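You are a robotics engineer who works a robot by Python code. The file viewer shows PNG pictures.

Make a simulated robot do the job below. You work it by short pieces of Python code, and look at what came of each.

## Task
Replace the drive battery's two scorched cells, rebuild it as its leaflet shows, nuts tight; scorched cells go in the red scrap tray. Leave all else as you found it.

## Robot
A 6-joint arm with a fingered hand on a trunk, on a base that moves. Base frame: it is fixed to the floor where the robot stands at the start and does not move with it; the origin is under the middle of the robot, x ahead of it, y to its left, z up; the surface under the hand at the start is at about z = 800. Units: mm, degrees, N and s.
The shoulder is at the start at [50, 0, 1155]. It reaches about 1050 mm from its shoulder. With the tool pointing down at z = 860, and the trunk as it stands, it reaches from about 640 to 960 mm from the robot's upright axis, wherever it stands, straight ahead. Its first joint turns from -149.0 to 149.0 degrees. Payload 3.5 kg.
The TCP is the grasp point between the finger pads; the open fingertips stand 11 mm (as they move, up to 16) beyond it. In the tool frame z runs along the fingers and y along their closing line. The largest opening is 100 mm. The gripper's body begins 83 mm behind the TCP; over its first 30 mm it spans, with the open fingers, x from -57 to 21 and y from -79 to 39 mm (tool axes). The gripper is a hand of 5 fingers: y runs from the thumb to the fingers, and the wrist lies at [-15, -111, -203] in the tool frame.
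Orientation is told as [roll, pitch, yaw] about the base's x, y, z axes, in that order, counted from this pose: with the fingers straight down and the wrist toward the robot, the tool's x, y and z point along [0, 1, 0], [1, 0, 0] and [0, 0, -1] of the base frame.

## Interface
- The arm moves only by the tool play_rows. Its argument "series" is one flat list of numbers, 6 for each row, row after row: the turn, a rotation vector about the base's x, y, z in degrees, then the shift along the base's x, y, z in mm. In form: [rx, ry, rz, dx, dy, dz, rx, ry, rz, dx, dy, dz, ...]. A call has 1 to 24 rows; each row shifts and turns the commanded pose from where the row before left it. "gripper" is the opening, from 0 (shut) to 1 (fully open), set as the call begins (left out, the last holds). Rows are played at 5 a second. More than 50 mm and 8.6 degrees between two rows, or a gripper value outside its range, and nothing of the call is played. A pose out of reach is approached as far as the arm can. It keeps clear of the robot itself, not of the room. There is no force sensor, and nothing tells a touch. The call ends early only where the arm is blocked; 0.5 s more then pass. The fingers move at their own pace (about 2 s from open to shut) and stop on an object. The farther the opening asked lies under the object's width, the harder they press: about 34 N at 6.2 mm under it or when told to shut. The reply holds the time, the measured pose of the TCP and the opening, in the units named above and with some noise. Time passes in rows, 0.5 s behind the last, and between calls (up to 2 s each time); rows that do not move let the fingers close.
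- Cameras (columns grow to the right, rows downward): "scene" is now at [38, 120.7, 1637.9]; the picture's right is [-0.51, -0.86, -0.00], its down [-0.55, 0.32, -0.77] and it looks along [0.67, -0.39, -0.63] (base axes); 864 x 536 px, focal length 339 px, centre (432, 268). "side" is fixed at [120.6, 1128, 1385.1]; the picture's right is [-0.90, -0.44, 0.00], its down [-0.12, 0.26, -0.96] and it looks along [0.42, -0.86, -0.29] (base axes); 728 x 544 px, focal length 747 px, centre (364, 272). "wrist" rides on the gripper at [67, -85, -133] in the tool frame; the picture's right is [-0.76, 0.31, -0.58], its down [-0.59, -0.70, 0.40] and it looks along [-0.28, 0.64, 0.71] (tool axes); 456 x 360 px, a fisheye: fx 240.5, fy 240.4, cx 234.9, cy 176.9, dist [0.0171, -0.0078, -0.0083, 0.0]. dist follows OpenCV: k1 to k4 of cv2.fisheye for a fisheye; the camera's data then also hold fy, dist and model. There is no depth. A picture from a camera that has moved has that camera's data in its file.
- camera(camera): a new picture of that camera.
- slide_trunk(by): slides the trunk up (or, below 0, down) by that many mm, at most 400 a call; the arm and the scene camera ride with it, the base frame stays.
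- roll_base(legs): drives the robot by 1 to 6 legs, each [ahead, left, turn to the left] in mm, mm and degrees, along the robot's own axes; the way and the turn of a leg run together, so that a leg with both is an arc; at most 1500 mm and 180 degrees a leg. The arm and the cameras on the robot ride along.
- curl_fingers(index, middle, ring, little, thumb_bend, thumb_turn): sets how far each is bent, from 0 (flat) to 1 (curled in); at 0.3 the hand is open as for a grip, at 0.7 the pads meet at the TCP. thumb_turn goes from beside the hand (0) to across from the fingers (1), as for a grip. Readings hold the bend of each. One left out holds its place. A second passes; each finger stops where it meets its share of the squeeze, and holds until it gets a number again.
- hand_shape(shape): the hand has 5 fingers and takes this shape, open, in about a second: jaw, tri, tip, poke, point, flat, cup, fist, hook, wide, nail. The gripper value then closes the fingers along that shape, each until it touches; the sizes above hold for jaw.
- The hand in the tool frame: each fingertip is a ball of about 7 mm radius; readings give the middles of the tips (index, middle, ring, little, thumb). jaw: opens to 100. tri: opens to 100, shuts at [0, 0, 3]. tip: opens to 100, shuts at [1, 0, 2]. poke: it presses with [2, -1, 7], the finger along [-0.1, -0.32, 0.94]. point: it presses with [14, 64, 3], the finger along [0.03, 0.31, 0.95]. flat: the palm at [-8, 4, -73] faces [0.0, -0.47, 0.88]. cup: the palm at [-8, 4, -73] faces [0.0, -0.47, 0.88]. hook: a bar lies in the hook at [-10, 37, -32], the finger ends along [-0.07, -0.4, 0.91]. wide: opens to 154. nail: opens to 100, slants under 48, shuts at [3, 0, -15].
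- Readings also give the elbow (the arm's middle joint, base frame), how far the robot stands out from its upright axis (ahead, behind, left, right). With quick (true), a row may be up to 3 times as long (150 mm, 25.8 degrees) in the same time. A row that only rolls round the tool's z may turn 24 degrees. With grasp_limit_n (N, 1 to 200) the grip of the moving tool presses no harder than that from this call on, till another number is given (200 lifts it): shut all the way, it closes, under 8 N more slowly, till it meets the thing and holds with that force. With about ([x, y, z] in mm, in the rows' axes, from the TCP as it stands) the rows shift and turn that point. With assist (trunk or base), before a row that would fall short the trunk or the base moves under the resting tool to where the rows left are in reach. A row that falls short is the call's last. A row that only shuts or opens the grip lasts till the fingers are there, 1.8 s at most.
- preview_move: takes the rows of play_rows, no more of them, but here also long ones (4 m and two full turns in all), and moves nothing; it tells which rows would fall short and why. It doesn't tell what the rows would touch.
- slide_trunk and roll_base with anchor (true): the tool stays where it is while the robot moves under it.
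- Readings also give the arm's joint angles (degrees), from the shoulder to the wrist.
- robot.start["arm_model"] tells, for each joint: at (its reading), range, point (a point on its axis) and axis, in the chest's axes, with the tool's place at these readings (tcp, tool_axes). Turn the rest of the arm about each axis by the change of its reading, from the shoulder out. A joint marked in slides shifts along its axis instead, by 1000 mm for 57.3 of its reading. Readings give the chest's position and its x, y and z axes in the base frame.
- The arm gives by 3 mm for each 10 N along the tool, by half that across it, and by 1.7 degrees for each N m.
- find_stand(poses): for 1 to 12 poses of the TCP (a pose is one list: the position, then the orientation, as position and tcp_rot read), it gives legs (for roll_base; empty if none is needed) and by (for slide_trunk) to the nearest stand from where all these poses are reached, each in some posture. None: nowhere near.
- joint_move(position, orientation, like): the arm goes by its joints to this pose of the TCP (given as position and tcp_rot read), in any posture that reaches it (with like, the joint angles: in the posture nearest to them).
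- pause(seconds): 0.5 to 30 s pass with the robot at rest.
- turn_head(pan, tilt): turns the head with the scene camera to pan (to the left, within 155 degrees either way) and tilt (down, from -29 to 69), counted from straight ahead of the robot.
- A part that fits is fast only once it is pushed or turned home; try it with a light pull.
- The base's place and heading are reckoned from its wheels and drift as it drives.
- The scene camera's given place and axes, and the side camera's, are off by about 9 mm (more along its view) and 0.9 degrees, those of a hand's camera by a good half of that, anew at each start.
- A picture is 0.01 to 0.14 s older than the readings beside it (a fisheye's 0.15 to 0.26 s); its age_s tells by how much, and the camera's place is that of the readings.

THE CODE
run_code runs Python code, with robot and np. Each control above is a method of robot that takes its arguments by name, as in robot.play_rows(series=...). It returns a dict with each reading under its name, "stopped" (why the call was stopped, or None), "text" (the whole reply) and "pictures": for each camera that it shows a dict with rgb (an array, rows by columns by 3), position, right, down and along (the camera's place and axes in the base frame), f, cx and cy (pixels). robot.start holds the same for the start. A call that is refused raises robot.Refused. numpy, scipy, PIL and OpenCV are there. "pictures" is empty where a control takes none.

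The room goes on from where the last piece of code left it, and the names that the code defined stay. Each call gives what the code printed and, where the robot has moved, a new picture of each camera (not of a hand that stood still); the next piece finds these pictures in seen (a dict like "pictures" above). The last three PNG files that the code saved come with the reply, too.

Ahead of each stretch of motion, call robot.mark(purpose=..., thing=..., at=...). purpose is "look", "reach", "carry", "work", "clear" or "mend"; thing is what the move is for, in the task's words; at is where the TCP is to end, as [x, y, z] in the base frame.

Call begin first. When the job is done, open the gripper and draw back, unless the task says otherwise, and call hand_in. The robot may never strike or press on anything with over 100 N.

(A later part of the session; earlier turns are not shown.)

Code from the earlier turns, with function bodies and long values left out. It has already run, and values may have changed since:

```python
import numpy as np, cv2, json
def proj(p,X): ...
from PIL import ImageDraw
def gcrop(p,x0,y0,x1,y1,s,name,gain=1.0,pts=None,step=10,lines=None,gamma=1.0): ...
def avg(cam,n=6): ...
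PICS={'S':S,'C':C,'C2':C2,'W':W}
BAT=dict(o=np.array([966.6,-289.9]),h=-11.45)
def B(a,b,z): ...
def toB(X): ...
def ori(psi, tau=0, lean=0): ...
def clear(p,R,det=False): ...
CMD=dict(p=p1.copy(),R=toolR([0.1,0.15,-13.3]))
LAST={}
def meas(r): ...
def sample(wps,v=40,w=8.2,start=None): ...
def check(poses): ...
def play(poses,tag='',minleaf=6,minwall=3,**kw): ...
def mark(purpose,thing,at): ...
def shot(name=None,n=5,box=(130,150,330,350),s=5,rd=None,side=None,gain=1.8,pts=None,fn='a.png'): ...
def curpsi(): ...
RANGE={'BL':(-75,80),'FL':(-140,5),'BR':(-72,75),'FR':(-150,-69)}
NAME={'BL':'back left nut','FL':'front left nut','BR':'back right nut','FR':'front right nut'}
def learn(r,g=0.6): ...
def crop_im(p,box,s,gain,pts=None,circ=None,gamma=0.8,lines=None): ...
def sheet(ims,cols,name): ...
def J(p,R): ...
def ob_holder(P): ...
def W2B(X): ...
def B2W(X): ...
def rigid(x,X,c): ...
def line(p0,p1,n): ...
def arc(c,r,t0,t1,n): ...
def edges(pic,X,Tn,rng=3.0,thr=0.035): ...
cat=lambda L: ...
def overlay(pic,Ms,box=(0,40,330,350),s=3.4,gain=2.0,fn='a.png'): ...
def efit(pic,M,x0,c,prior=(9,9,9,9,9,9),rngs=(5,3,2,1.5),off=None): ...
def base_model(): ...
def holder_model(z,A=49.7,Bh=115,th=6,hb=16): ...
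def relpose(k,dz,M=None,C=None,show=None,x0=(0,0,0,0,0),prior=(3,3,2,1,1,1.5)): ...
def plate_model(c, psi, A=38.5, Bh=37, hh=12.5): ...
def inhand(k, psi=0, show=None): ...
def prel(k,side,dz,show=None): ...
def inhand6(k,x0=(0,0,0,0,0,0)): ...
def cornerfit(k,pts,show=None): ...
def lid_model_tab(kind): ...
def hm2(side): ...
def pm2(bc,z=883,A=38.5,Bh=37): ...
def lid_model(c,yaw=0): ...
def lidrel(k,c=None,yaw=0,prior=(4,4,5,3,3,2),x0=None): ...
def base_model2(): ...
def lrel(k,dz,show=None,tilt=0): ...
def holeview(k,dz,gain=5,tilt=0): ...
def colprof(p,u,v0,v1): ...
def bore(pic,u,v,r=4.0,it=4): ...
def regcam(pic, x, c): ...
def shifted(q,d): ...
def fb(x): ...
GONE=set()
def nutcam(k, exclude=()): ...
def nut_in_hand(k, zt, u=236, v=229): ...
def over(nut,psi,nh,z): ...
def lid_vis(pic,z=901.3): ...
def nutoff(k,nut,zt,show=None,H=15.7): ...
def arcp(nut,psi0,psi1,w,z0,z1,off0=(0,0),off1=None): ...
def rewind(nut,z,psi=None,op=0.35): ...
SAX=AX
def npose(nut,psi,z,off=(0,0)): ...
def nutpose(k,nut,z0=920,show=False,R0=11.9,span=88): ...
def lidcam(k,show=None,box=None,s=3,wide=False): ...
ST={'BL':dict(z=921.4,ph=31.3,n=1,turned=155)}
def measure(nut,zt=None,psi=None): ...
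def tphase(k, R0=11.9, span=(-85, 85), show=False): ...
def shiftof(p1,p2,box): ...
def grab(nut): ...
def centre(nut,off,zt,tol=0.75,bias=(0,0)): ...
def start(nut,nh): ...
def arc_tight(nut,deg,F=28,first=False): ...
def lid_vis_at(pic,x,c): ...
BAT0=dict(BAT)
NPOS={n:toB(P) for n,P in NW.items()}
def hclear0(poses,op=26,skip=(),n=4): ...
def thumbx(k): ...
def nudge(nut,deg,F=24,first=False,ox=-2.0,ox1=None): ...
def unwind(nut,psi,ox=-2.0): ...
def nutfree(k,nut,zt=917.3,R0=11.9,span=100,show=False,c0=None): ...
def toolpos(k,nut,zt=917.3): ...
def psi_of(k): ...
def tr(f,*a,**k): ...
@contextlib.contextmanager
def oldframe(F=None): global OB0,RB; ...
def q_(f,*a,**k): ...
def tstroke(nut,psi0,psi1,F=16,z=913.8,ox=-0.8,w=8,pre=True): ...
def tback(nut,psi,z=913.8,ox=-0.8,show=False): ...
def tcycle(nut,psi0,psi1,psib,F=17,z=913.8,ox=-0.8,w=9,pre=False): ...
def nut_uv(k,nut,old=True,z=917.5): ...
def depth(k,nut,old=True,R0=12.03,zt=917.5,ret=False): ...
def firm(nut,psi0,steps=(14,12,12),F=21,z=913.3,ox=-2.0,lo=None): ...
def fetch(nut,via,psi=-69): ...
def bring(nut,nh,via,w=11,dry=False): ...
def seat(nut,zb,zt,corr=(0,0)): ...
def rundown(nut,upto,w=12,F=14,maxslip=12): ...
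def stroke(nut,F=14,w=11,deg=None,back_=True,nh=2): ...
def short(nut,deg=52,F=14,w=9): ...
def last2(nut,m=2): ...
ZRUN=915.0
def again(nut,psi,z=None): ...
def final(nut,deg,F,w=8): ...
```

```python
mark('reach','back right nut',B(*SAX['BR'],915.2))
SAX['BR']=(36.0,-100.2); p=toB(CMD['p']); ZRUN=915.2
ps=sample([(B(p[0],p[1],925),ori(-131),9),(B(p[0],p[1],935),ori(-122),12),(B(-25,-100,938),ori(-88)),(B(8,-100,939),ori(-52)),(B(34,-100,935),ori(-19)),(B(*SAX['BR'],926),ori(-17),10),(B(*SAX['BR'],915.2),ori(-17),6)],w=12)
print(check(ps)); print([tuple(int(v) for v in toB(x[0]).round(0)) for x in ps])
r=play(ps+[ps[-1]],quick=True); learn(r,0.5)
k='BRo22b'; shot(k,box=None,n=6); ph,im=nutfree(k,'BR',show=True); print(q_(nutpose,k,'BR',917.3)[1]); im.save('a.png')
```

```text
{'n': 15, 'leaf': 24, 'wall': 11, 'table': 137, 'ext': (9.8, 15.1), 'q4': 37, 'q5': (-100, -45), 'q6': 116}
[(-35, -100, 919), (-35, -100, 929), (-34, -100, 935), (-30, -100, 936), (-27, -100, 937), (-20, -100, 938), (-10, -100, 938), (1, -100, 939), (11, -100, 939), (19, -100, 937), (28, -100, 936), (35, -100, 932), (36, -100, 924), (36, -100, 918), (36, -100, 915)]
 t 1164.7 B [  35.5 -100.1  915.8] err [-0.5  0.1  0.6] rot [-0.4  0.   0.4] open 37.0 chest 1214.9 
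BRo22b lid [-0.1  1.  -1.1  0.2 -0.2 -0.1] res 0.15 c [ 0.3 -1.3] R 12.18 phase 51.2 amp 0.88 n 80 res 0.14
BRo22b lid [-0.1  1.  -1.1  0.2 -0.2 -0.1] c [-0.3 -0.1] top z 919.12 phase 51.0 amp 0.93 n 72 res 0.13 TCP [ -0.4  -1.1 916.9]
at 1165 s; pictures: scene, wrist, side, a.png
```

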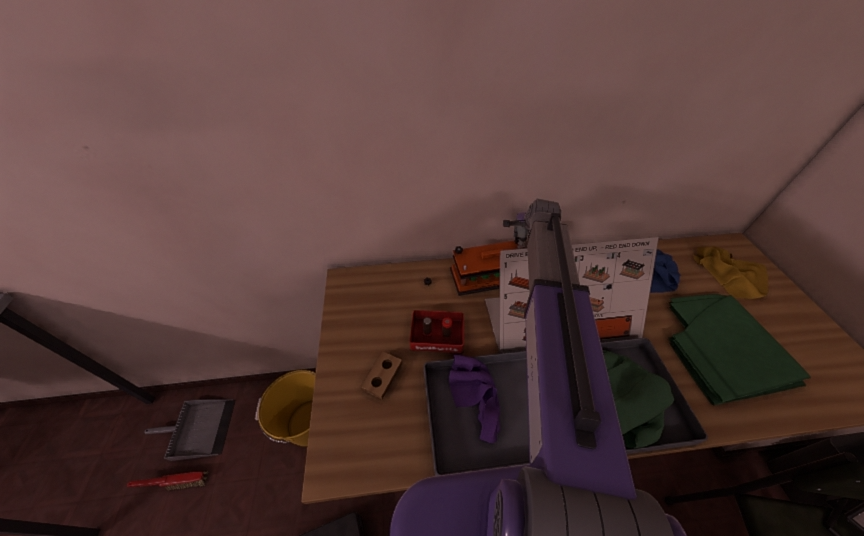

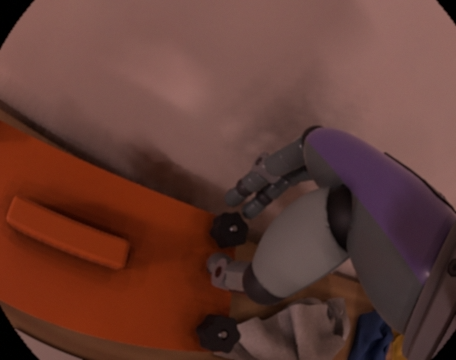

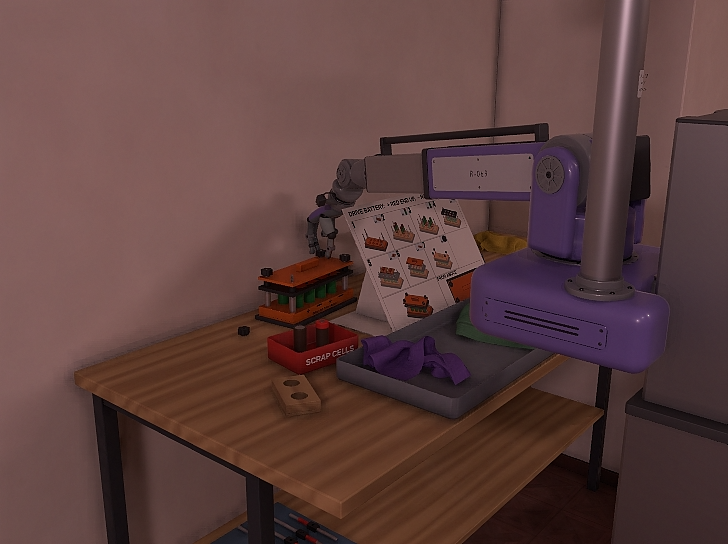

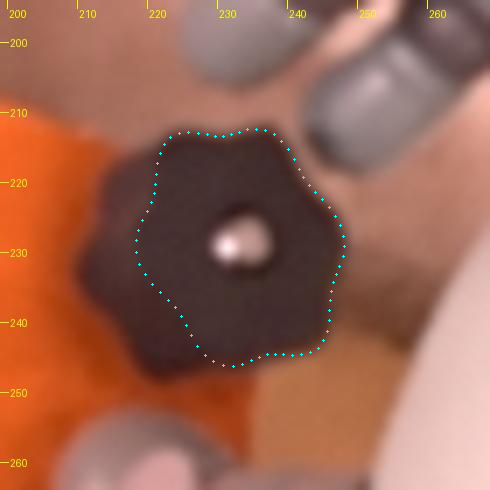

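```python
mark('work','back right nut',B(*SAX['BR'],915))
SAX['BR']=(36.1,-100.0); ST['BR'].update(ph=51.1,z=917.4); ZRUN=915.0
adv=final('BR',52,20)
```

```text
turn t 1168.0 B [  35.5 -100.6  914.8] err [-0.6 -0.6 -0.2] rot [-0.3 -0.1  0.8] open 15.1 chest 1215.0 
shear,gap [-7.2 31.4] [9.5, 14.8, 3.9] [-8.0, 14.5, 3.2] [-6.4, -16.7, 2.0]
open t 1170.0 B [ 36.  -99.3 914.4] err [ 0.1  0.8 -0.6] rot [-0.3 -0.   0.5] open 38.1 chest 1214.9 
BRo23 lid [-0.   0.   0.3 -0.   0.  -0.2] res 0.06 c [0.7 1.2] R 12.04 phase 39.4 amp 0.99 n 79 res 0.1
== BR advance 11.7 turned 1575
at 1170 s; pictures: scene, wrist, side, a.png
```

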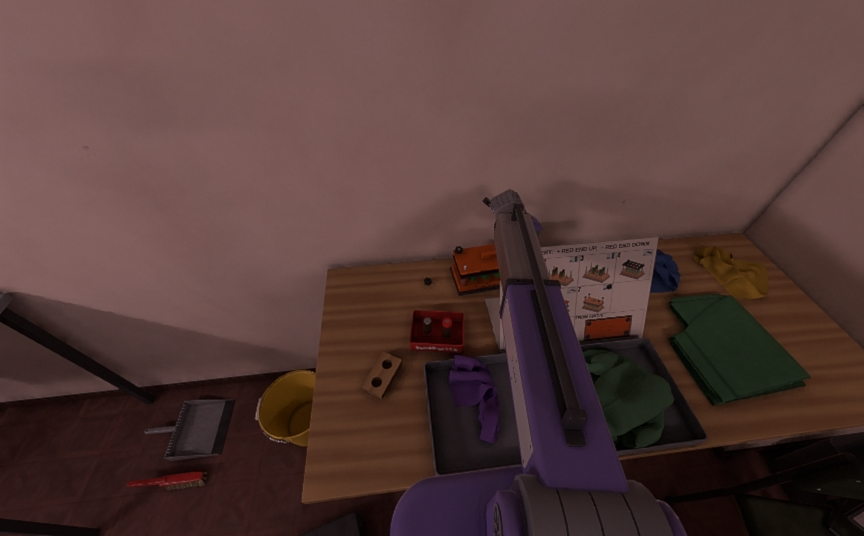

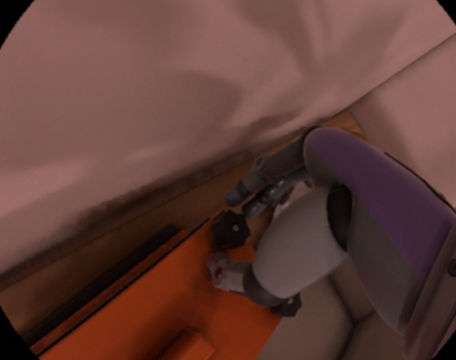

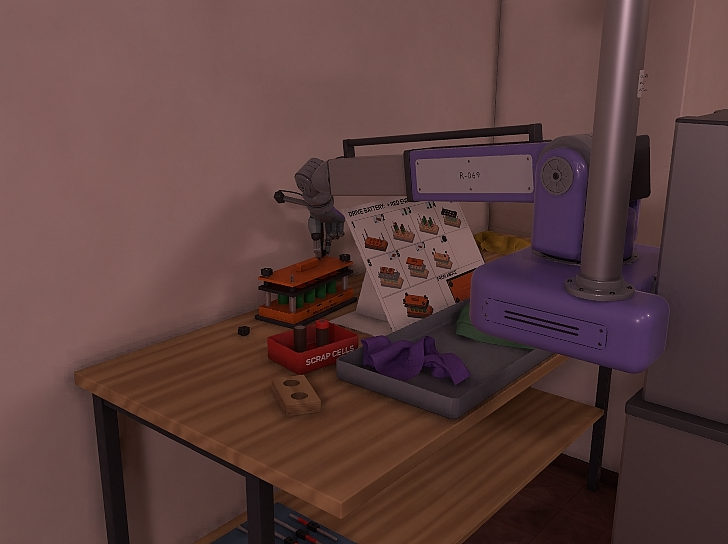

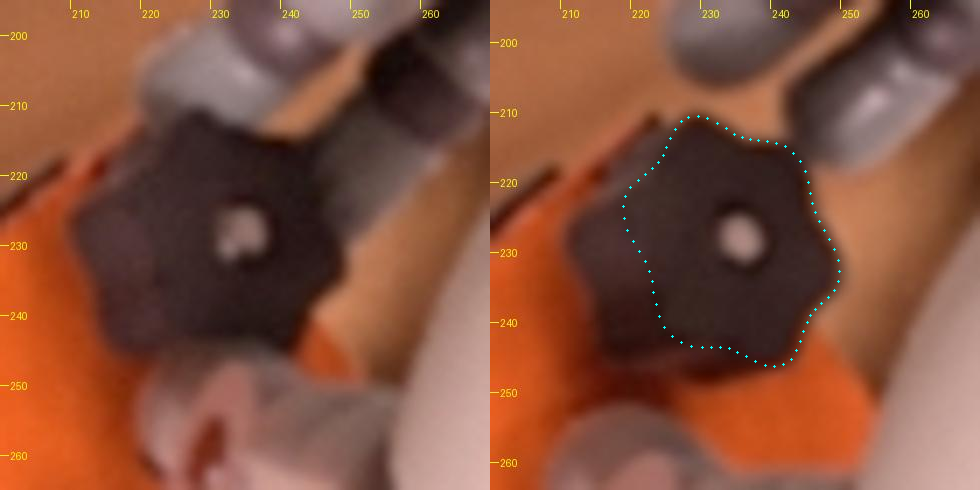

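```python
SAX['BR']=(37.2,-98.9)
again('BR',-30)
adv=final('BR',38,20)
```

```text
back t 1171.4 B [ 36.8 -99.2 914.5] err [-0.4 -0.3 -0.5] rot [-0.3 -0.1  0.4] open 35.3 chest 1214.9 
turn t 1174.3 B [ 38.8 -97.9 912.9] err [ 1.6  1.  -2.1] rot [-0.2  0.   0.6] open 14.9 chest 1215.3 
shear,gap [-7.9 27. ] [9.4, 11.6, 3.0] [-9.6, 15.9, 4.4] [-8.0, -13.3, 2.0]
open t 1175.6 B [ 37.9 -99.  915.5] err [ 0.2 -0.4  0.5] rot [-0.3  0.2  0.1] open 38.7 chest 1214.9 
BRo24 lid [-0.1  0.   0.7  0.1  0.1 -0.4] res 0.05 c [0.7 0.2] R 12.07 phase 37.0 amp 1.06 n 70 res 0.1
== BR advance 2.3 turned 1578
at 1176 s; pictures: scene, wrist, side, a.png
```

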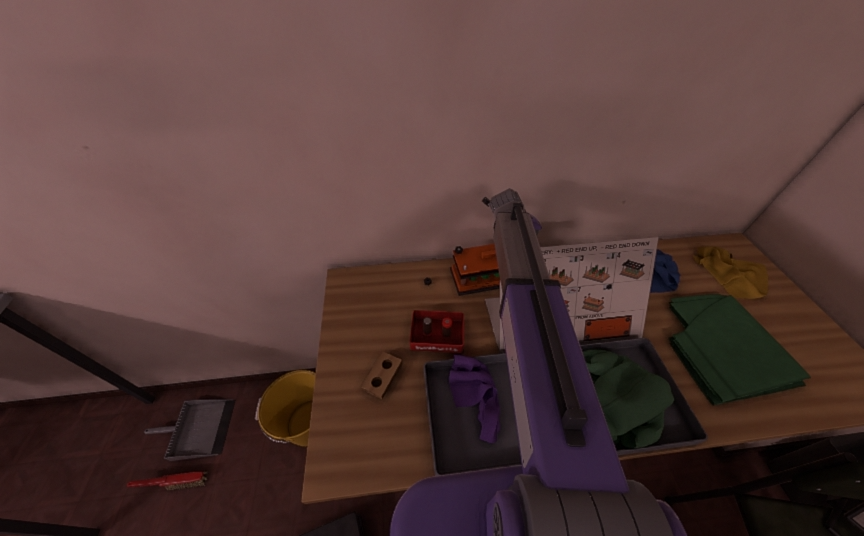

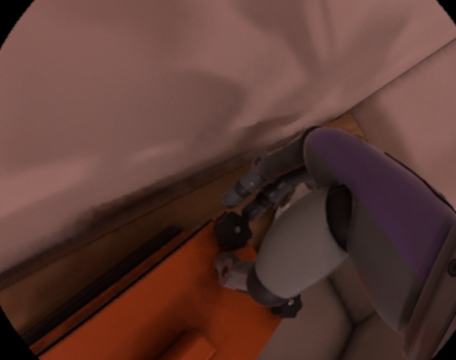

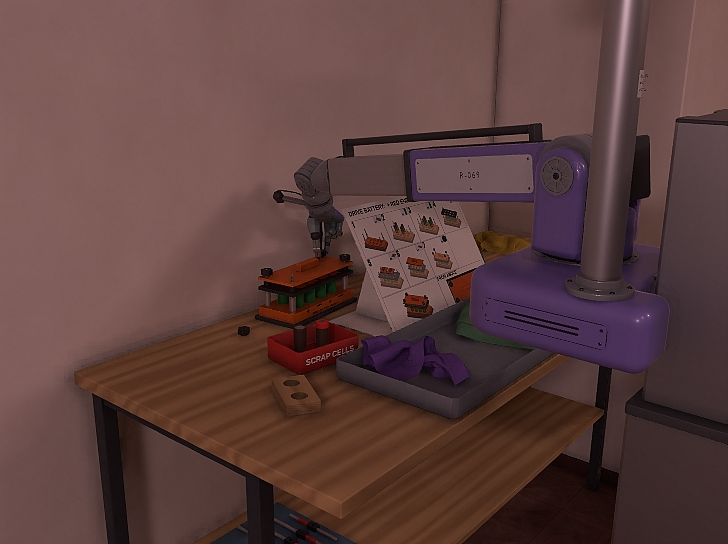

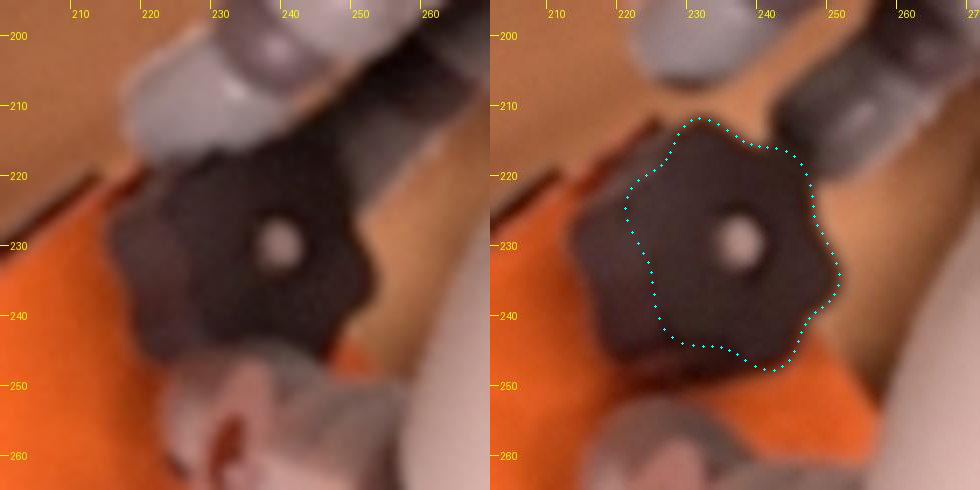

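```python
p=toB(CMD['p']); mark('clear','back right nut',B(p[0],p[1],936))
def fetch(nut,via,psi=-69,pre=[]):
    a,b,_=NPOS[nut]
    wp=via+[(B(a+0.2,b-3,895),ori(psi)),(B(a+0.2,b-0.5,838),ori(psi),26),(B(a+0.2,b-0.5,821),ori(psi),10),(B(a+0.2,b-0.5,812.8),ori(psi),4)]
    ps=sample(wp,w=11); c=check(ps); h=hclear0(ps[3:],36,skip=('nuts','table')); print(c,h); assert h[0][0]>6
    mark('reach',NAME[nut],B(a,b,813.5))
    r=play(ps+[ps[-1]],quick=True); k='N'+nut+'b'
    shot(k,box=(120,150,330,360),s=4.5,gain=2.2); return nutcam(k)
res=fetch('FL',[(B(p[0]-0.5,p[1]-0.5,926),ori(-68),9),(B(34,-96,944),ori(-68),18),(B(22,20,953),ori(-69)),(B(15,172,948),ori(-69))])
```

```text
{'n': 18, 'leaf': 32, 'wall': 20, 'table': 35, 'ext': (10.0, 12.5), 'q4': 39, 'q5': (-77, -62), 'q6': 93} [(26.6, 'studBL', 0), (29.7, 'studBR', 0), (37.6, 'studFL', 20), (38.3, 'base', 3)]
 t 1179.6 B [ 15.3 206.  812.2] err [ 0.5 -0.2 -0.6] rot [-0.5  0.   0.3] open 35.5 chest 1214.3 
NFLb ['FL'] offset [-0.94  0.07  1.21  0.    0.03 -0.03] real TCP [ 14.4 206.1 813.4]
at 1180 s; pictures: scene, wrist, side, a.png
```

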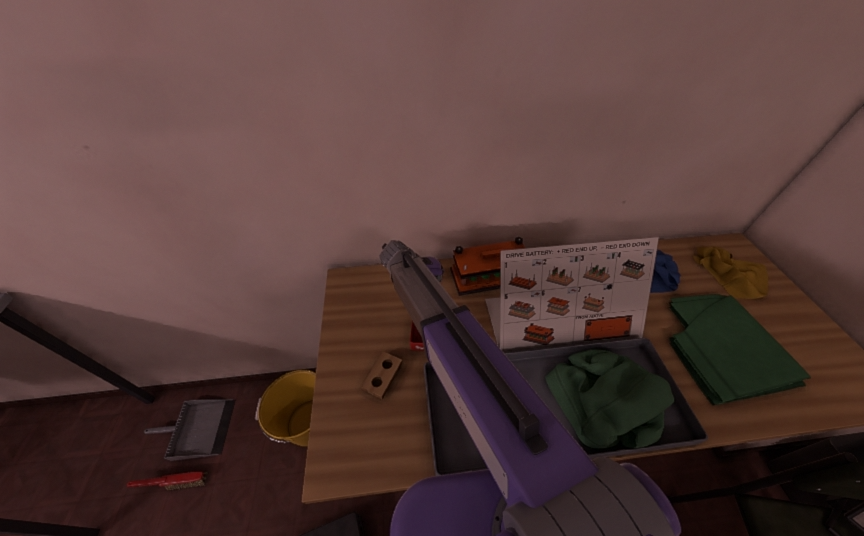

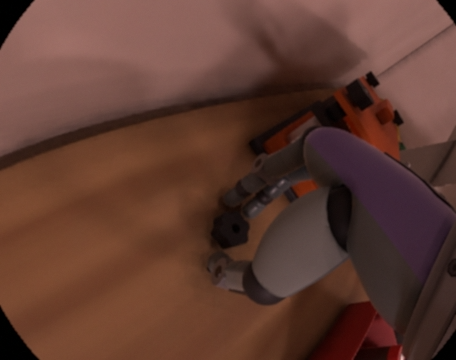

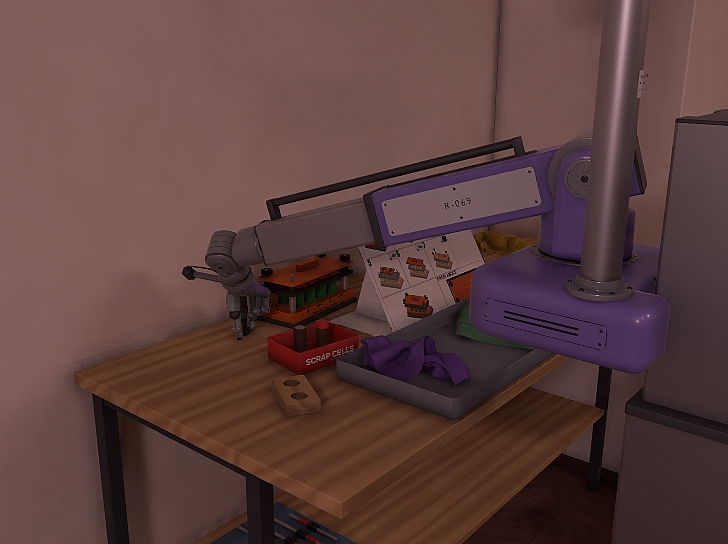

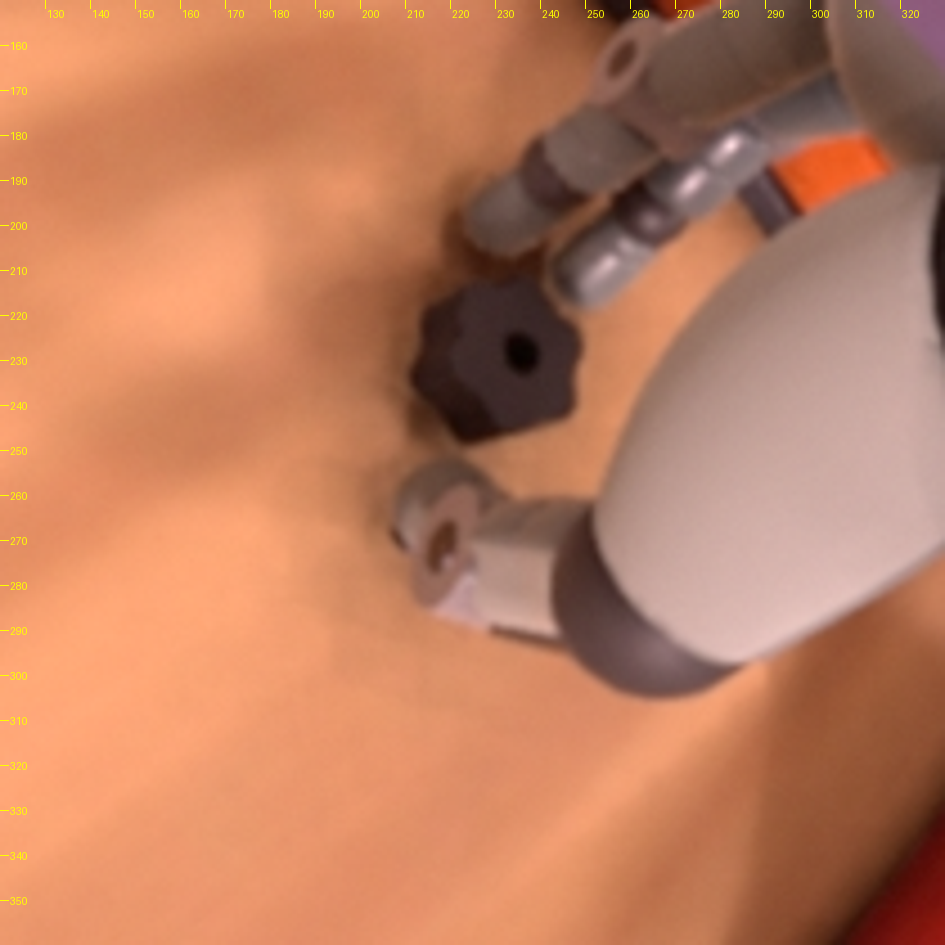

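```python
r=play([(CMD['p']+[0,0,0.8],CMD['R'])]*4,gripper=0.05,grasp_limit_n=14,tag='grab'); print(r['fingertips'])
shot('NFLc',box=(190,180,280,280),s=7,gain=2.5,fn='b.png'); GONE.add('FL')
zt=float(np.clip(r['position'][2]+0.8-817.46,-4.5,-3)); print(zt); nh=nut_in_hand('NFLc',zt); print(tphase('NFLc'))
```

```text
grab t 1181.5 B [ 15.2 206.2 812.5] err [ 0.4 -0.1 -1.1] rot [-0.5  0.   0.3] open 19.3 chest 1214.3 
[[8.5, 15.4, 3.0], [-7.1, 16.1, 3.0], [-22.7, -20.1, -53.2], [-31.2, -17.1, -61.6], [0.2, -18.3, 3.4]]
-4.160000000000082
NFLc bore px [237.6 228.7] in tool [-0.6   0.16] -4.2 con 0.84
(np.float64(15.734682332344073), np.float64(0.9099699761736987), array([ 0.87, -1.14]), 64)
at 1182 s; pictures: scene, wrist, side, b.png
```

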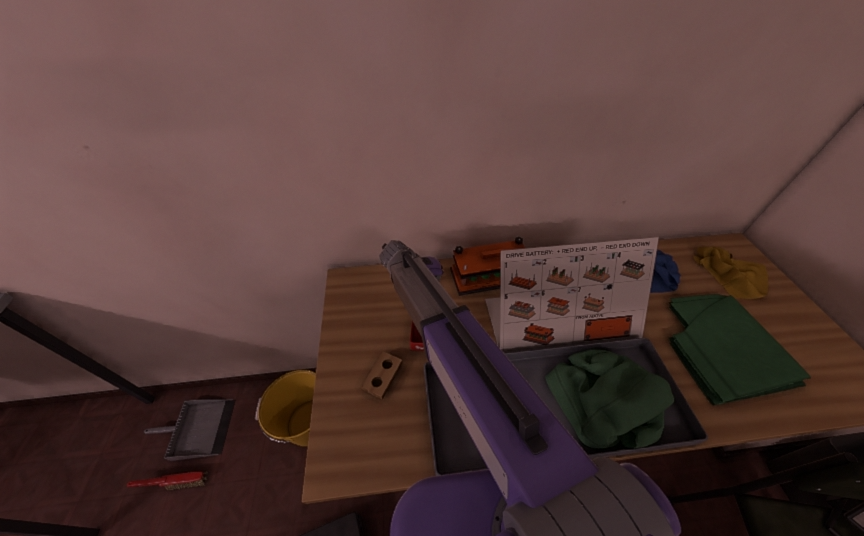

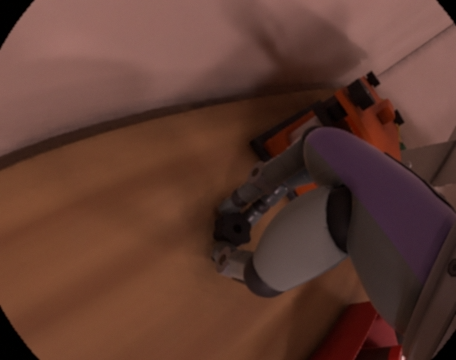

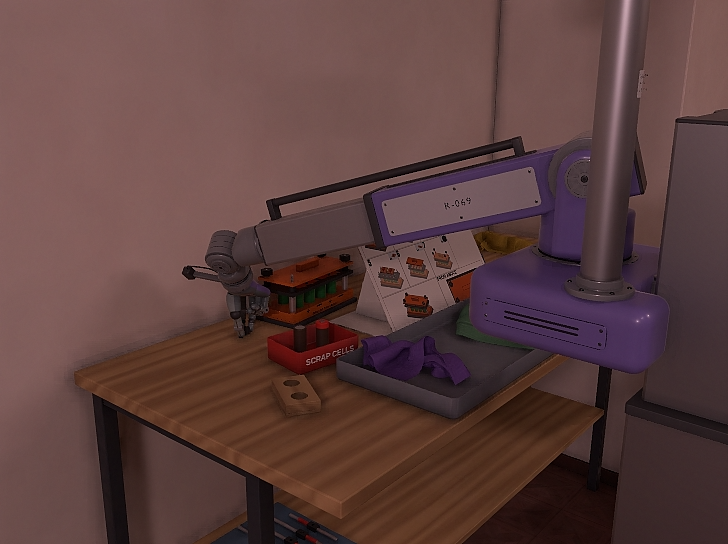

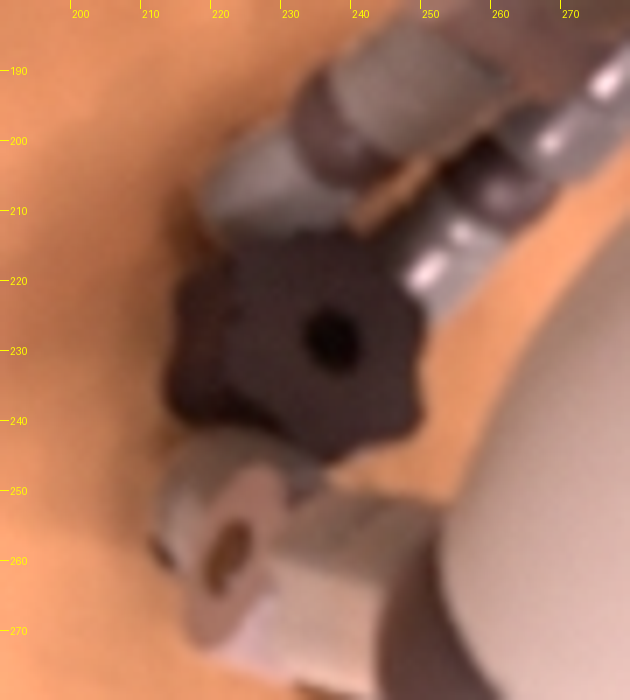

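```python
a,b,_=NPOS['FL']; RANGE['FL']=(-142,-5)
via=[(B(a-2,b-4,905),ori(-60),28),(B(-10,165,947),ori(-35),32),(B(-32,110,950),ori(-10),28)]
off,zb,nh=bring('FL',nh,via)
```

```text
{'n': 16, 'leaf': 17, 'wall': 72, 'table': 36, 'ext': (4.0, 12.0), 'q4': 39, 'q5': (-72, -45), 'q6': 92} [(10.2, 'studFL', 0), (36.6, 'nuts', 0), (43.5, 'cF1', 0), (47.2, 'studBL', 2)]
 t 1185.1 B [-35.6 101.3 931.7] err [0.5 0.7 0.2] rot [-0.3 -0.2  0.2] open 16.6 chest 1214.3 
[[8.8, 14.3, 4.7], [-8.8, 14.6, 2.8], [-22.3, -18.8, -54.3], [-32.0, -16.9, -62.3], [-1.0, -17.9, 3.0]]
NFLd bore px [237.1 228.4] in tool [-0.13  0.1 ] -4.2 con 0.83
   lid fit [ 0.7   2.29 -0.14  0.18  0.21 -0.39] 0.1 nut bottom off [-0.2  -1.11] z 920.3 TCP z 931.8
at 1185 s; pictures: scene, wrist, side, a.png
```

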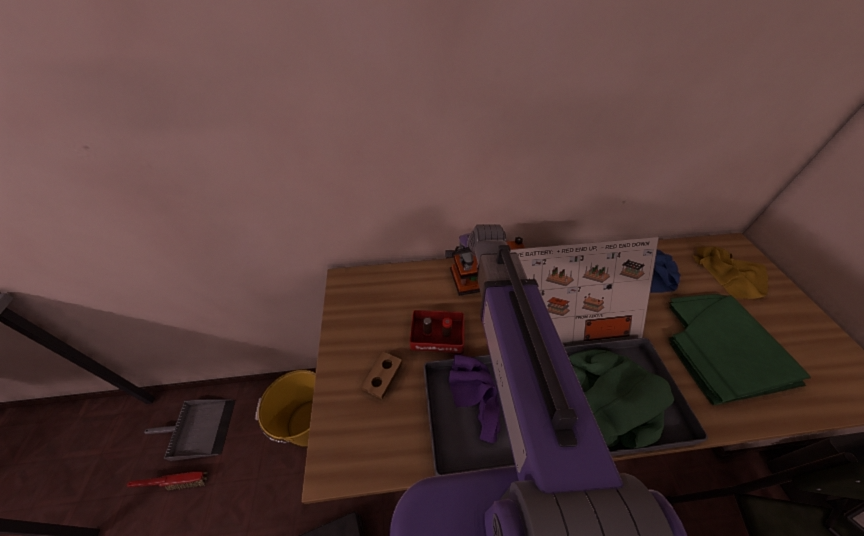

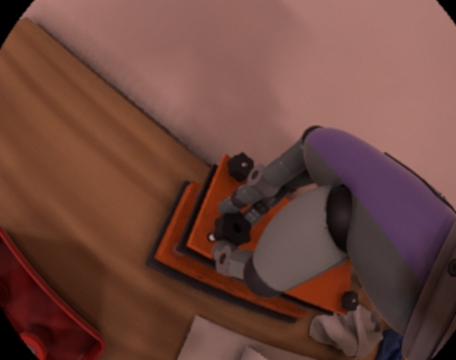

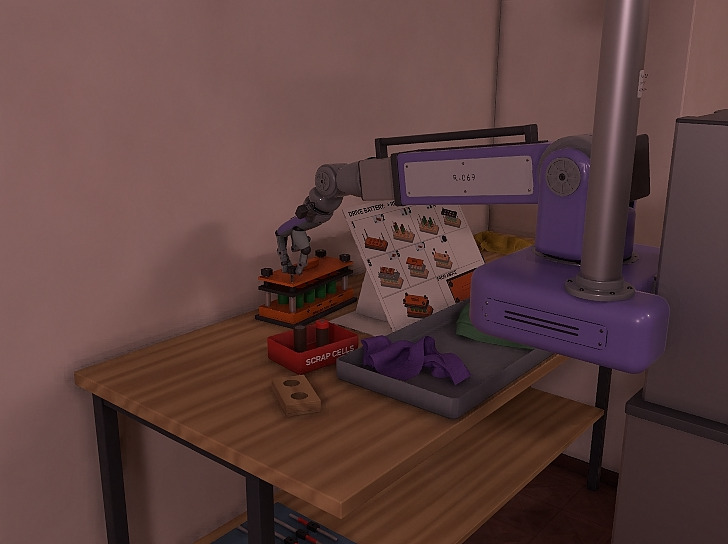

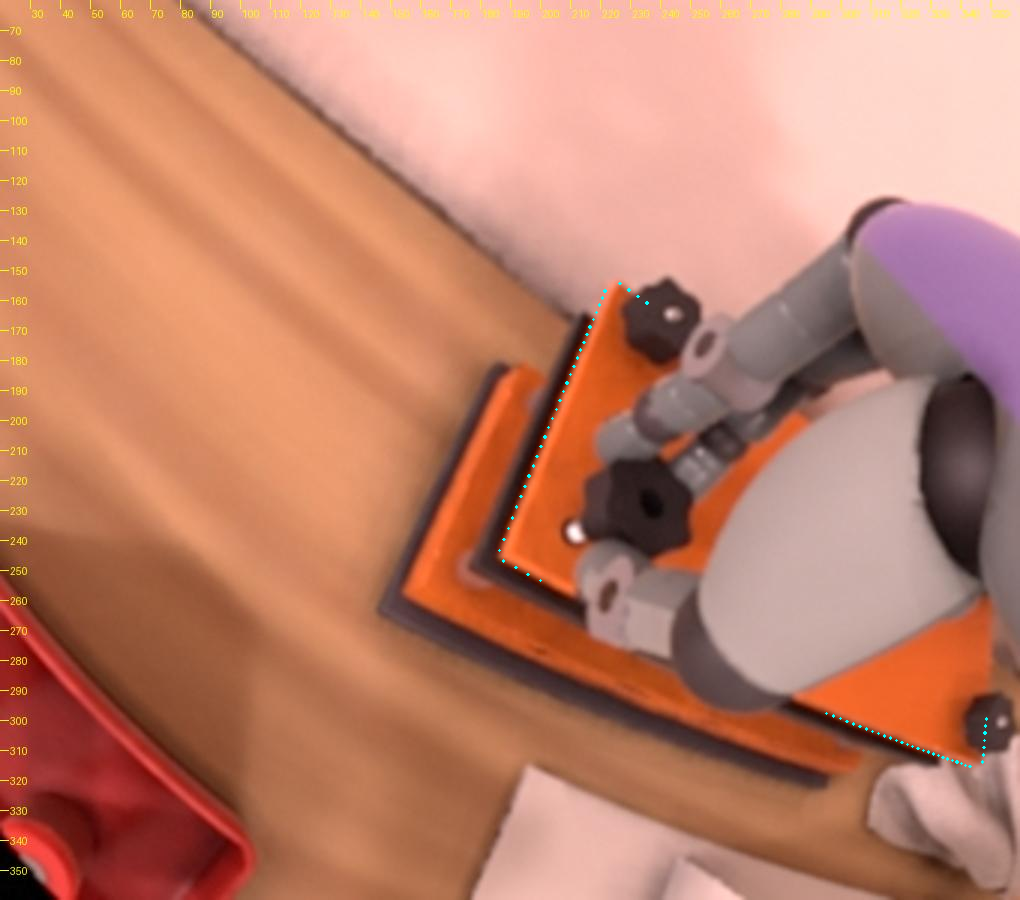

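```python
def seat(nut,zb,zt,corr=(0,0)):
    p=toB(CMD['p']); R=CMD['R'].copy(); p[:2]+=corr
    ps=sample([(B(p[0],p[1],p[2]-1.2),R,1.2),(B(p[0],p[1],p[2]-6.3),R,2)]); r=play(ps+[ps[-1]]); shot('N'+nut+'f',box=None); off,z1,nh=nutoff('N'+nut+'f',nut,zt)
    if z1>zb-4.0: print('not entering'); return False,nh
    p=toB(CMD['p']); ps=sample([(B(p[0],p[1],p[2]-(z1-904.2)),R,2.6)]); r=play(ps+[ps[-1]]); shot('N'+nut+'g',box=None); off,z2,nh=nutoff('N'+nut+'g',nut,zt); return z2<908,nh
ok,nh=seat('FL',zb,zt,(0.5,1.1)); print(ok,LAST['fingertips'])
sheet([crop_im(PICS[x],(190,190,280,275),6,2.5) for x in ['NFLd','NFLf']+(['NFLg'] if 'NFLg' in PICS else [])],3,'a.png')
```

```text
t 1186.8 B [-36.2 101.9 929. ] err [-0.6  0.1  3.8] rot [-0.3 -0.3  0.1] open 17.4 chest 1214.6 
NFLf bore px [238.6 228.2] in tool [-1.14  0.92] -4.2 con 0.76
   lid fit [ 0.18  1.79  1.04  0.18  0.19 -0.39] 0.07 nut bottom off [ 0.42 -1.17] z 916.4 TCP z 928.0
not entering
False [[8.8, 14.3, 4.7], [-8.8, 14.6, 2.8], [-22.3, -18.8, -54.3], [-32.0, -16.9, -62.3], [-1.1, -17.1, 1.7]]
at 1187 s; pictures: scene, wrist, side, a.png
```

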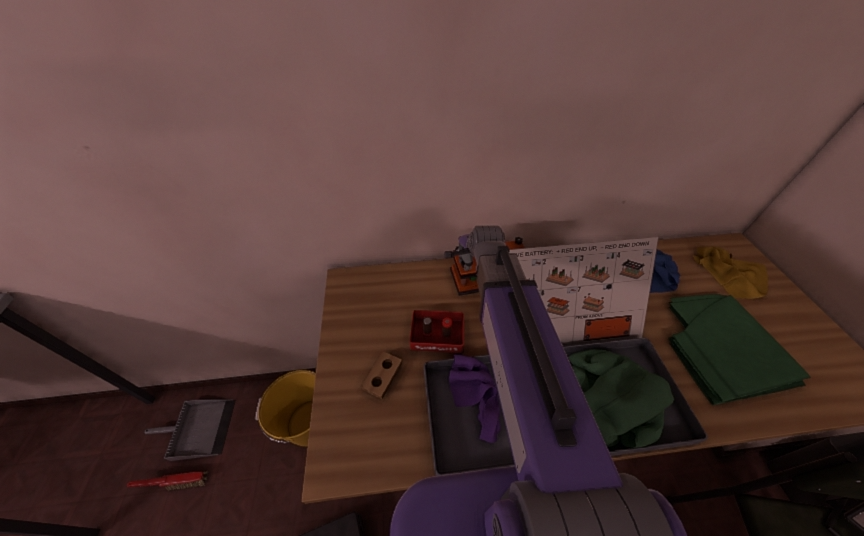

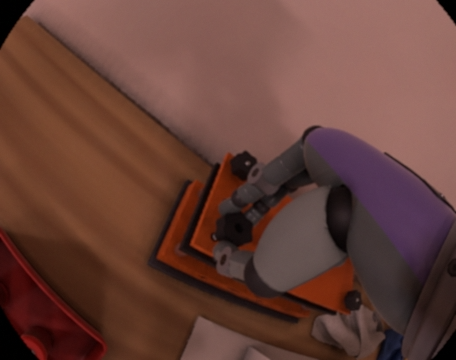

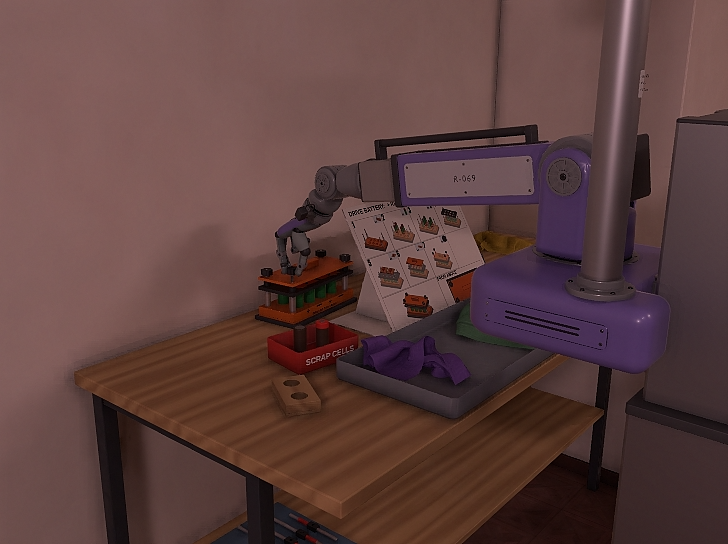

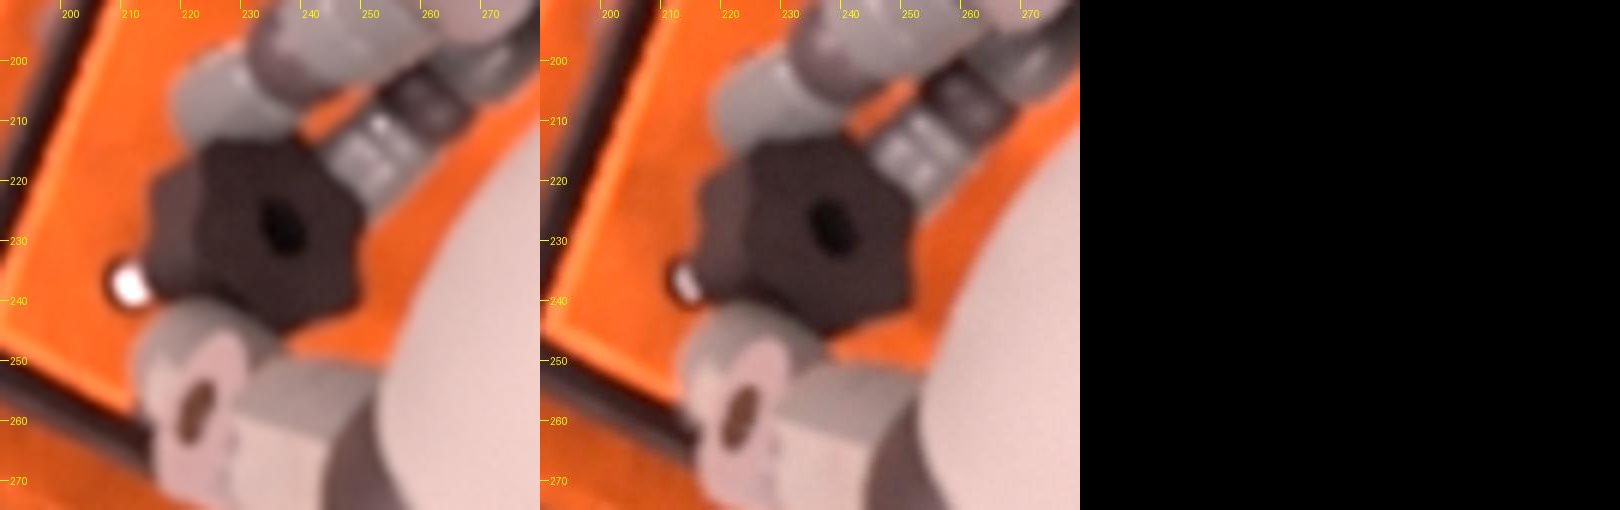

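```python
mark('carry','front left nut',B(-35,101.8,922))
p=toB(CMD['p']); R=CMD['R'].copy()
ps=[(B(p[0]+da,p[1],p[2]+dz),R) for da,dz in [(0.2,2.0),(0.7,2.6),(1.2,2.4),(1.4,1.6),(1.4,0.8),(1.4,0.8)]]
r=play(ps,tag='slide'); shot('NFLf2',box=None); off,z1,nh=nutoff('NFLf2','FL',-5.6); print(r['fingertips'])
sheet([crop_im(PICS[x],(190,190,280,275),6,2.5) for x in ['NFLf','NFLf2']],2,'a.png')
```

```text
slide t 1188.0 B [-34.9 102.8 928.9] err [-0.6  1.1  2.9] rot [-0.3 -0.2  0.1] open 16.9 chest 1214.6 
NFLf2 bore px [237.9 229.1] in tool [-0.13 -0.94] -5.6 con 0.83
   lid fit [ 0.91  2.57  0.03  0.13  0.15 -0.41] 0.04 nut bottom off [-0.71  0.18] z 918.8 TCP z 928.9
[[8.8, 13.5, 3.8], [-8.8, 14.6, 2.8], [-22.3, -18.8, -54.3], [-32.0, -16.9, -62.3], [0.3, -18.1, 1.6]]
at 1188 s; pictures: scene, wrist, side, a.png
```

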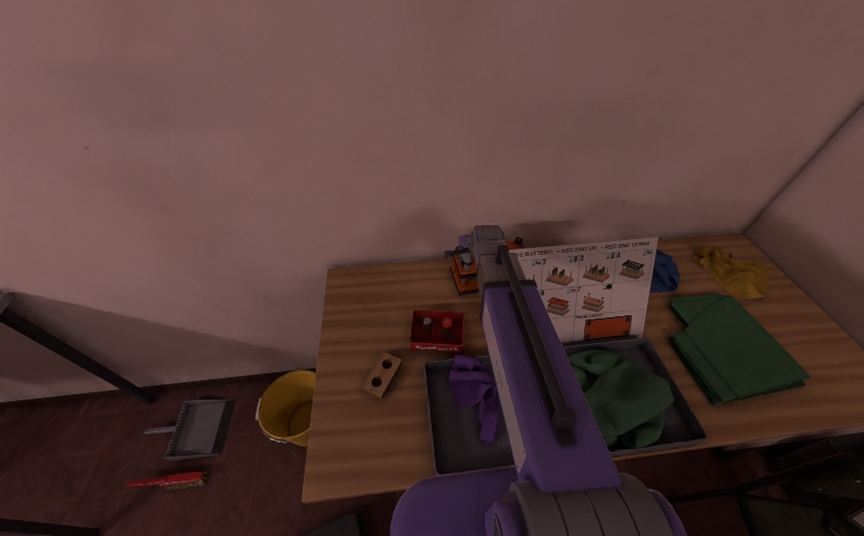

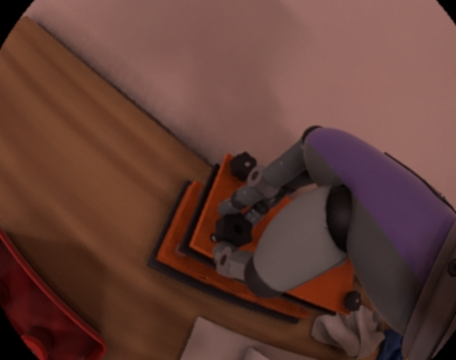

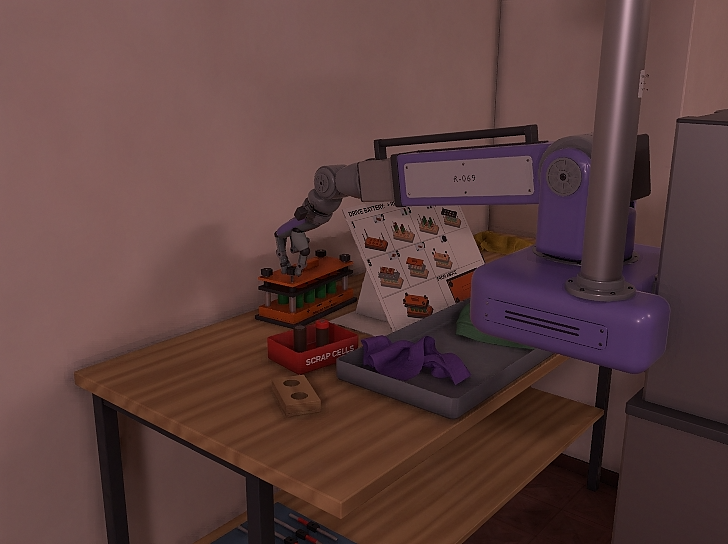

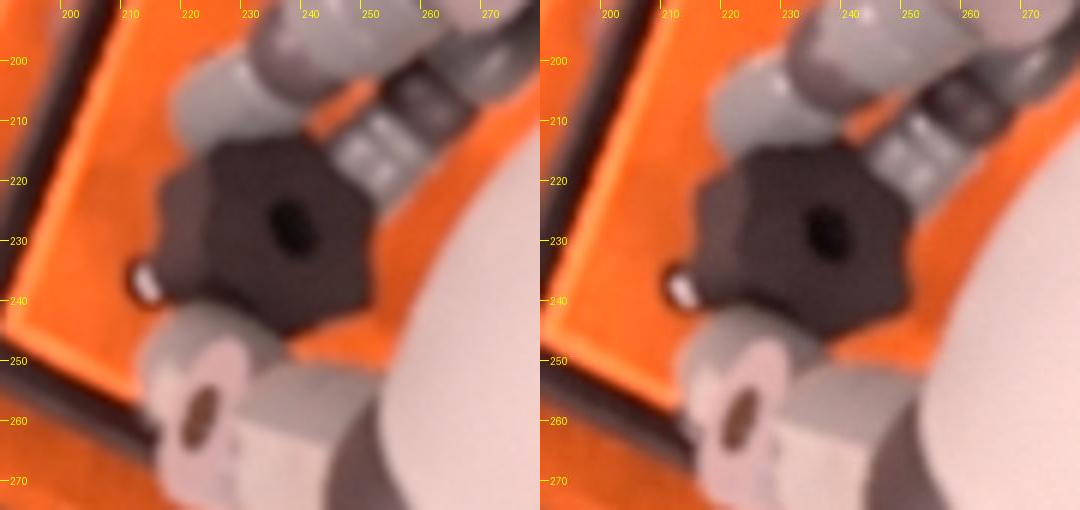

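```python
def studview(k,F,h=(-36,100)):
    with oldframe(F):
        x,c,res=lidcam(k); q=regcam(PICS[k],x,c); uv=proj(q,np.array([B(*h,901.3),B(*h,917.5)])); cam=toB(q['position'])
    return q,uv,cam,x,res
BAT2=dict(BAT); cand=[]
for k,F in [('LIDo',BAT0),('NBLd',BAT0),('BLo1',BAT0),('BLo5',BAT0),('BLdone',BAT0),('BLx4',BAT0),('BLt5',BAT0),('BLx2',BAT0),('BLx3',BAT0),('NBRd',BAT2),('BRo5',BAT2)]:
    try:
        q,uv,cam,x,res=studview(k,F); print(k,uv.round(1).tolist(),cam.round(0),x.round(1),round(res,2))
        if 12<uv[1,0]<444 and 12<uv[1,1]<348:
            u,v=uv.mean(0).round().astype(int); box=(max(0,u-20),max(0,v-20),max(0,u-20)+40,max(0,v-20)+40); im=crop_im(PICS[k],box,9,2.0,pts=uv); ImageDraw.Draw(im).text((100,340),k,fill=(0,255,0)); cand.append(im)
    except Exception as e: print(k,e)
sheet(cand,4,'a.png')
s_=avg('side',10); gcrop(s_,270,245,315,295,22,'c.png',2.2,step=5,gamma=0.8)
```

```text
LIDo [[75.4, 190.5], [75.5, 180.9]] [ -75.   69. 1049.] [-0.5 -1.3  0.3 -0.2 -0.3  0.2] 0.06
NBLd [[125.6, 196.0], [130.8, 187.6]] [ -44.   30. 1063.] [-1.2 -2.2  0.2 -0.1  0.3  0.2] 0.09
BLo1 [[128.2, 196.2], [134.1, 187.2]] [ -48.   37. 1049.] [-1.4 -1.2  0.7 -0.2  0.4  3. ] 0.12
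BLo5 [[128.8, 193.7], [134.9, 184.5]] [ -46.   34. 1050.] [-0.8 -1.8 -0.4 -0.1  0.3  2. ] 0.08
BLdone [[189.5, 329.6], [200.2, 332.7]] [ -32.  178. 1062.] [-2.1  0.3  1.9 -0.5 -0.3  0.4] 0.13
BLx4 [[279.4, 297.6], [294.3, 296.3]] [  74.  197. 1046.] [-0.2  0.2  0.4 -0.1  0.6 -2. ] 0.11
BLt5 [[278.2, 295.5], [292.7, 294.2]] [  75.  196. 1049.] [-0.8  0.3  0.5 -0.2  0.5 -1.4] 0.16
BLx2 [[197.6, 332.1], [210.2, 335.3]] [ -35.  177. 1047.] [-0.5 -1.7  0.9 -0.1 -0.2 -2.3] 0.09
BLx3 [[261.7, 318.1], [276.8, 318.5]] [  41.  205. 1046.] [-0.4 -0.4  1.7  0.1 -0.2 -2.1] 0.11
NBRd [[-9.7, 107.3], [-12.6, 93.6]] [ -58.  -50. 1065.] [ 0.6  0.1 -1.4 -0.4  0.2 -0.4] 0.13
BRo5 [[-24.2, 103.5], [-27.9, 88.5]] [ -51.  -46. 1048.] [-1.3  0.   2.2 -0.5 -0.8  2.5] 0.21
at 1188 s; pictures: a.png, c.png
```

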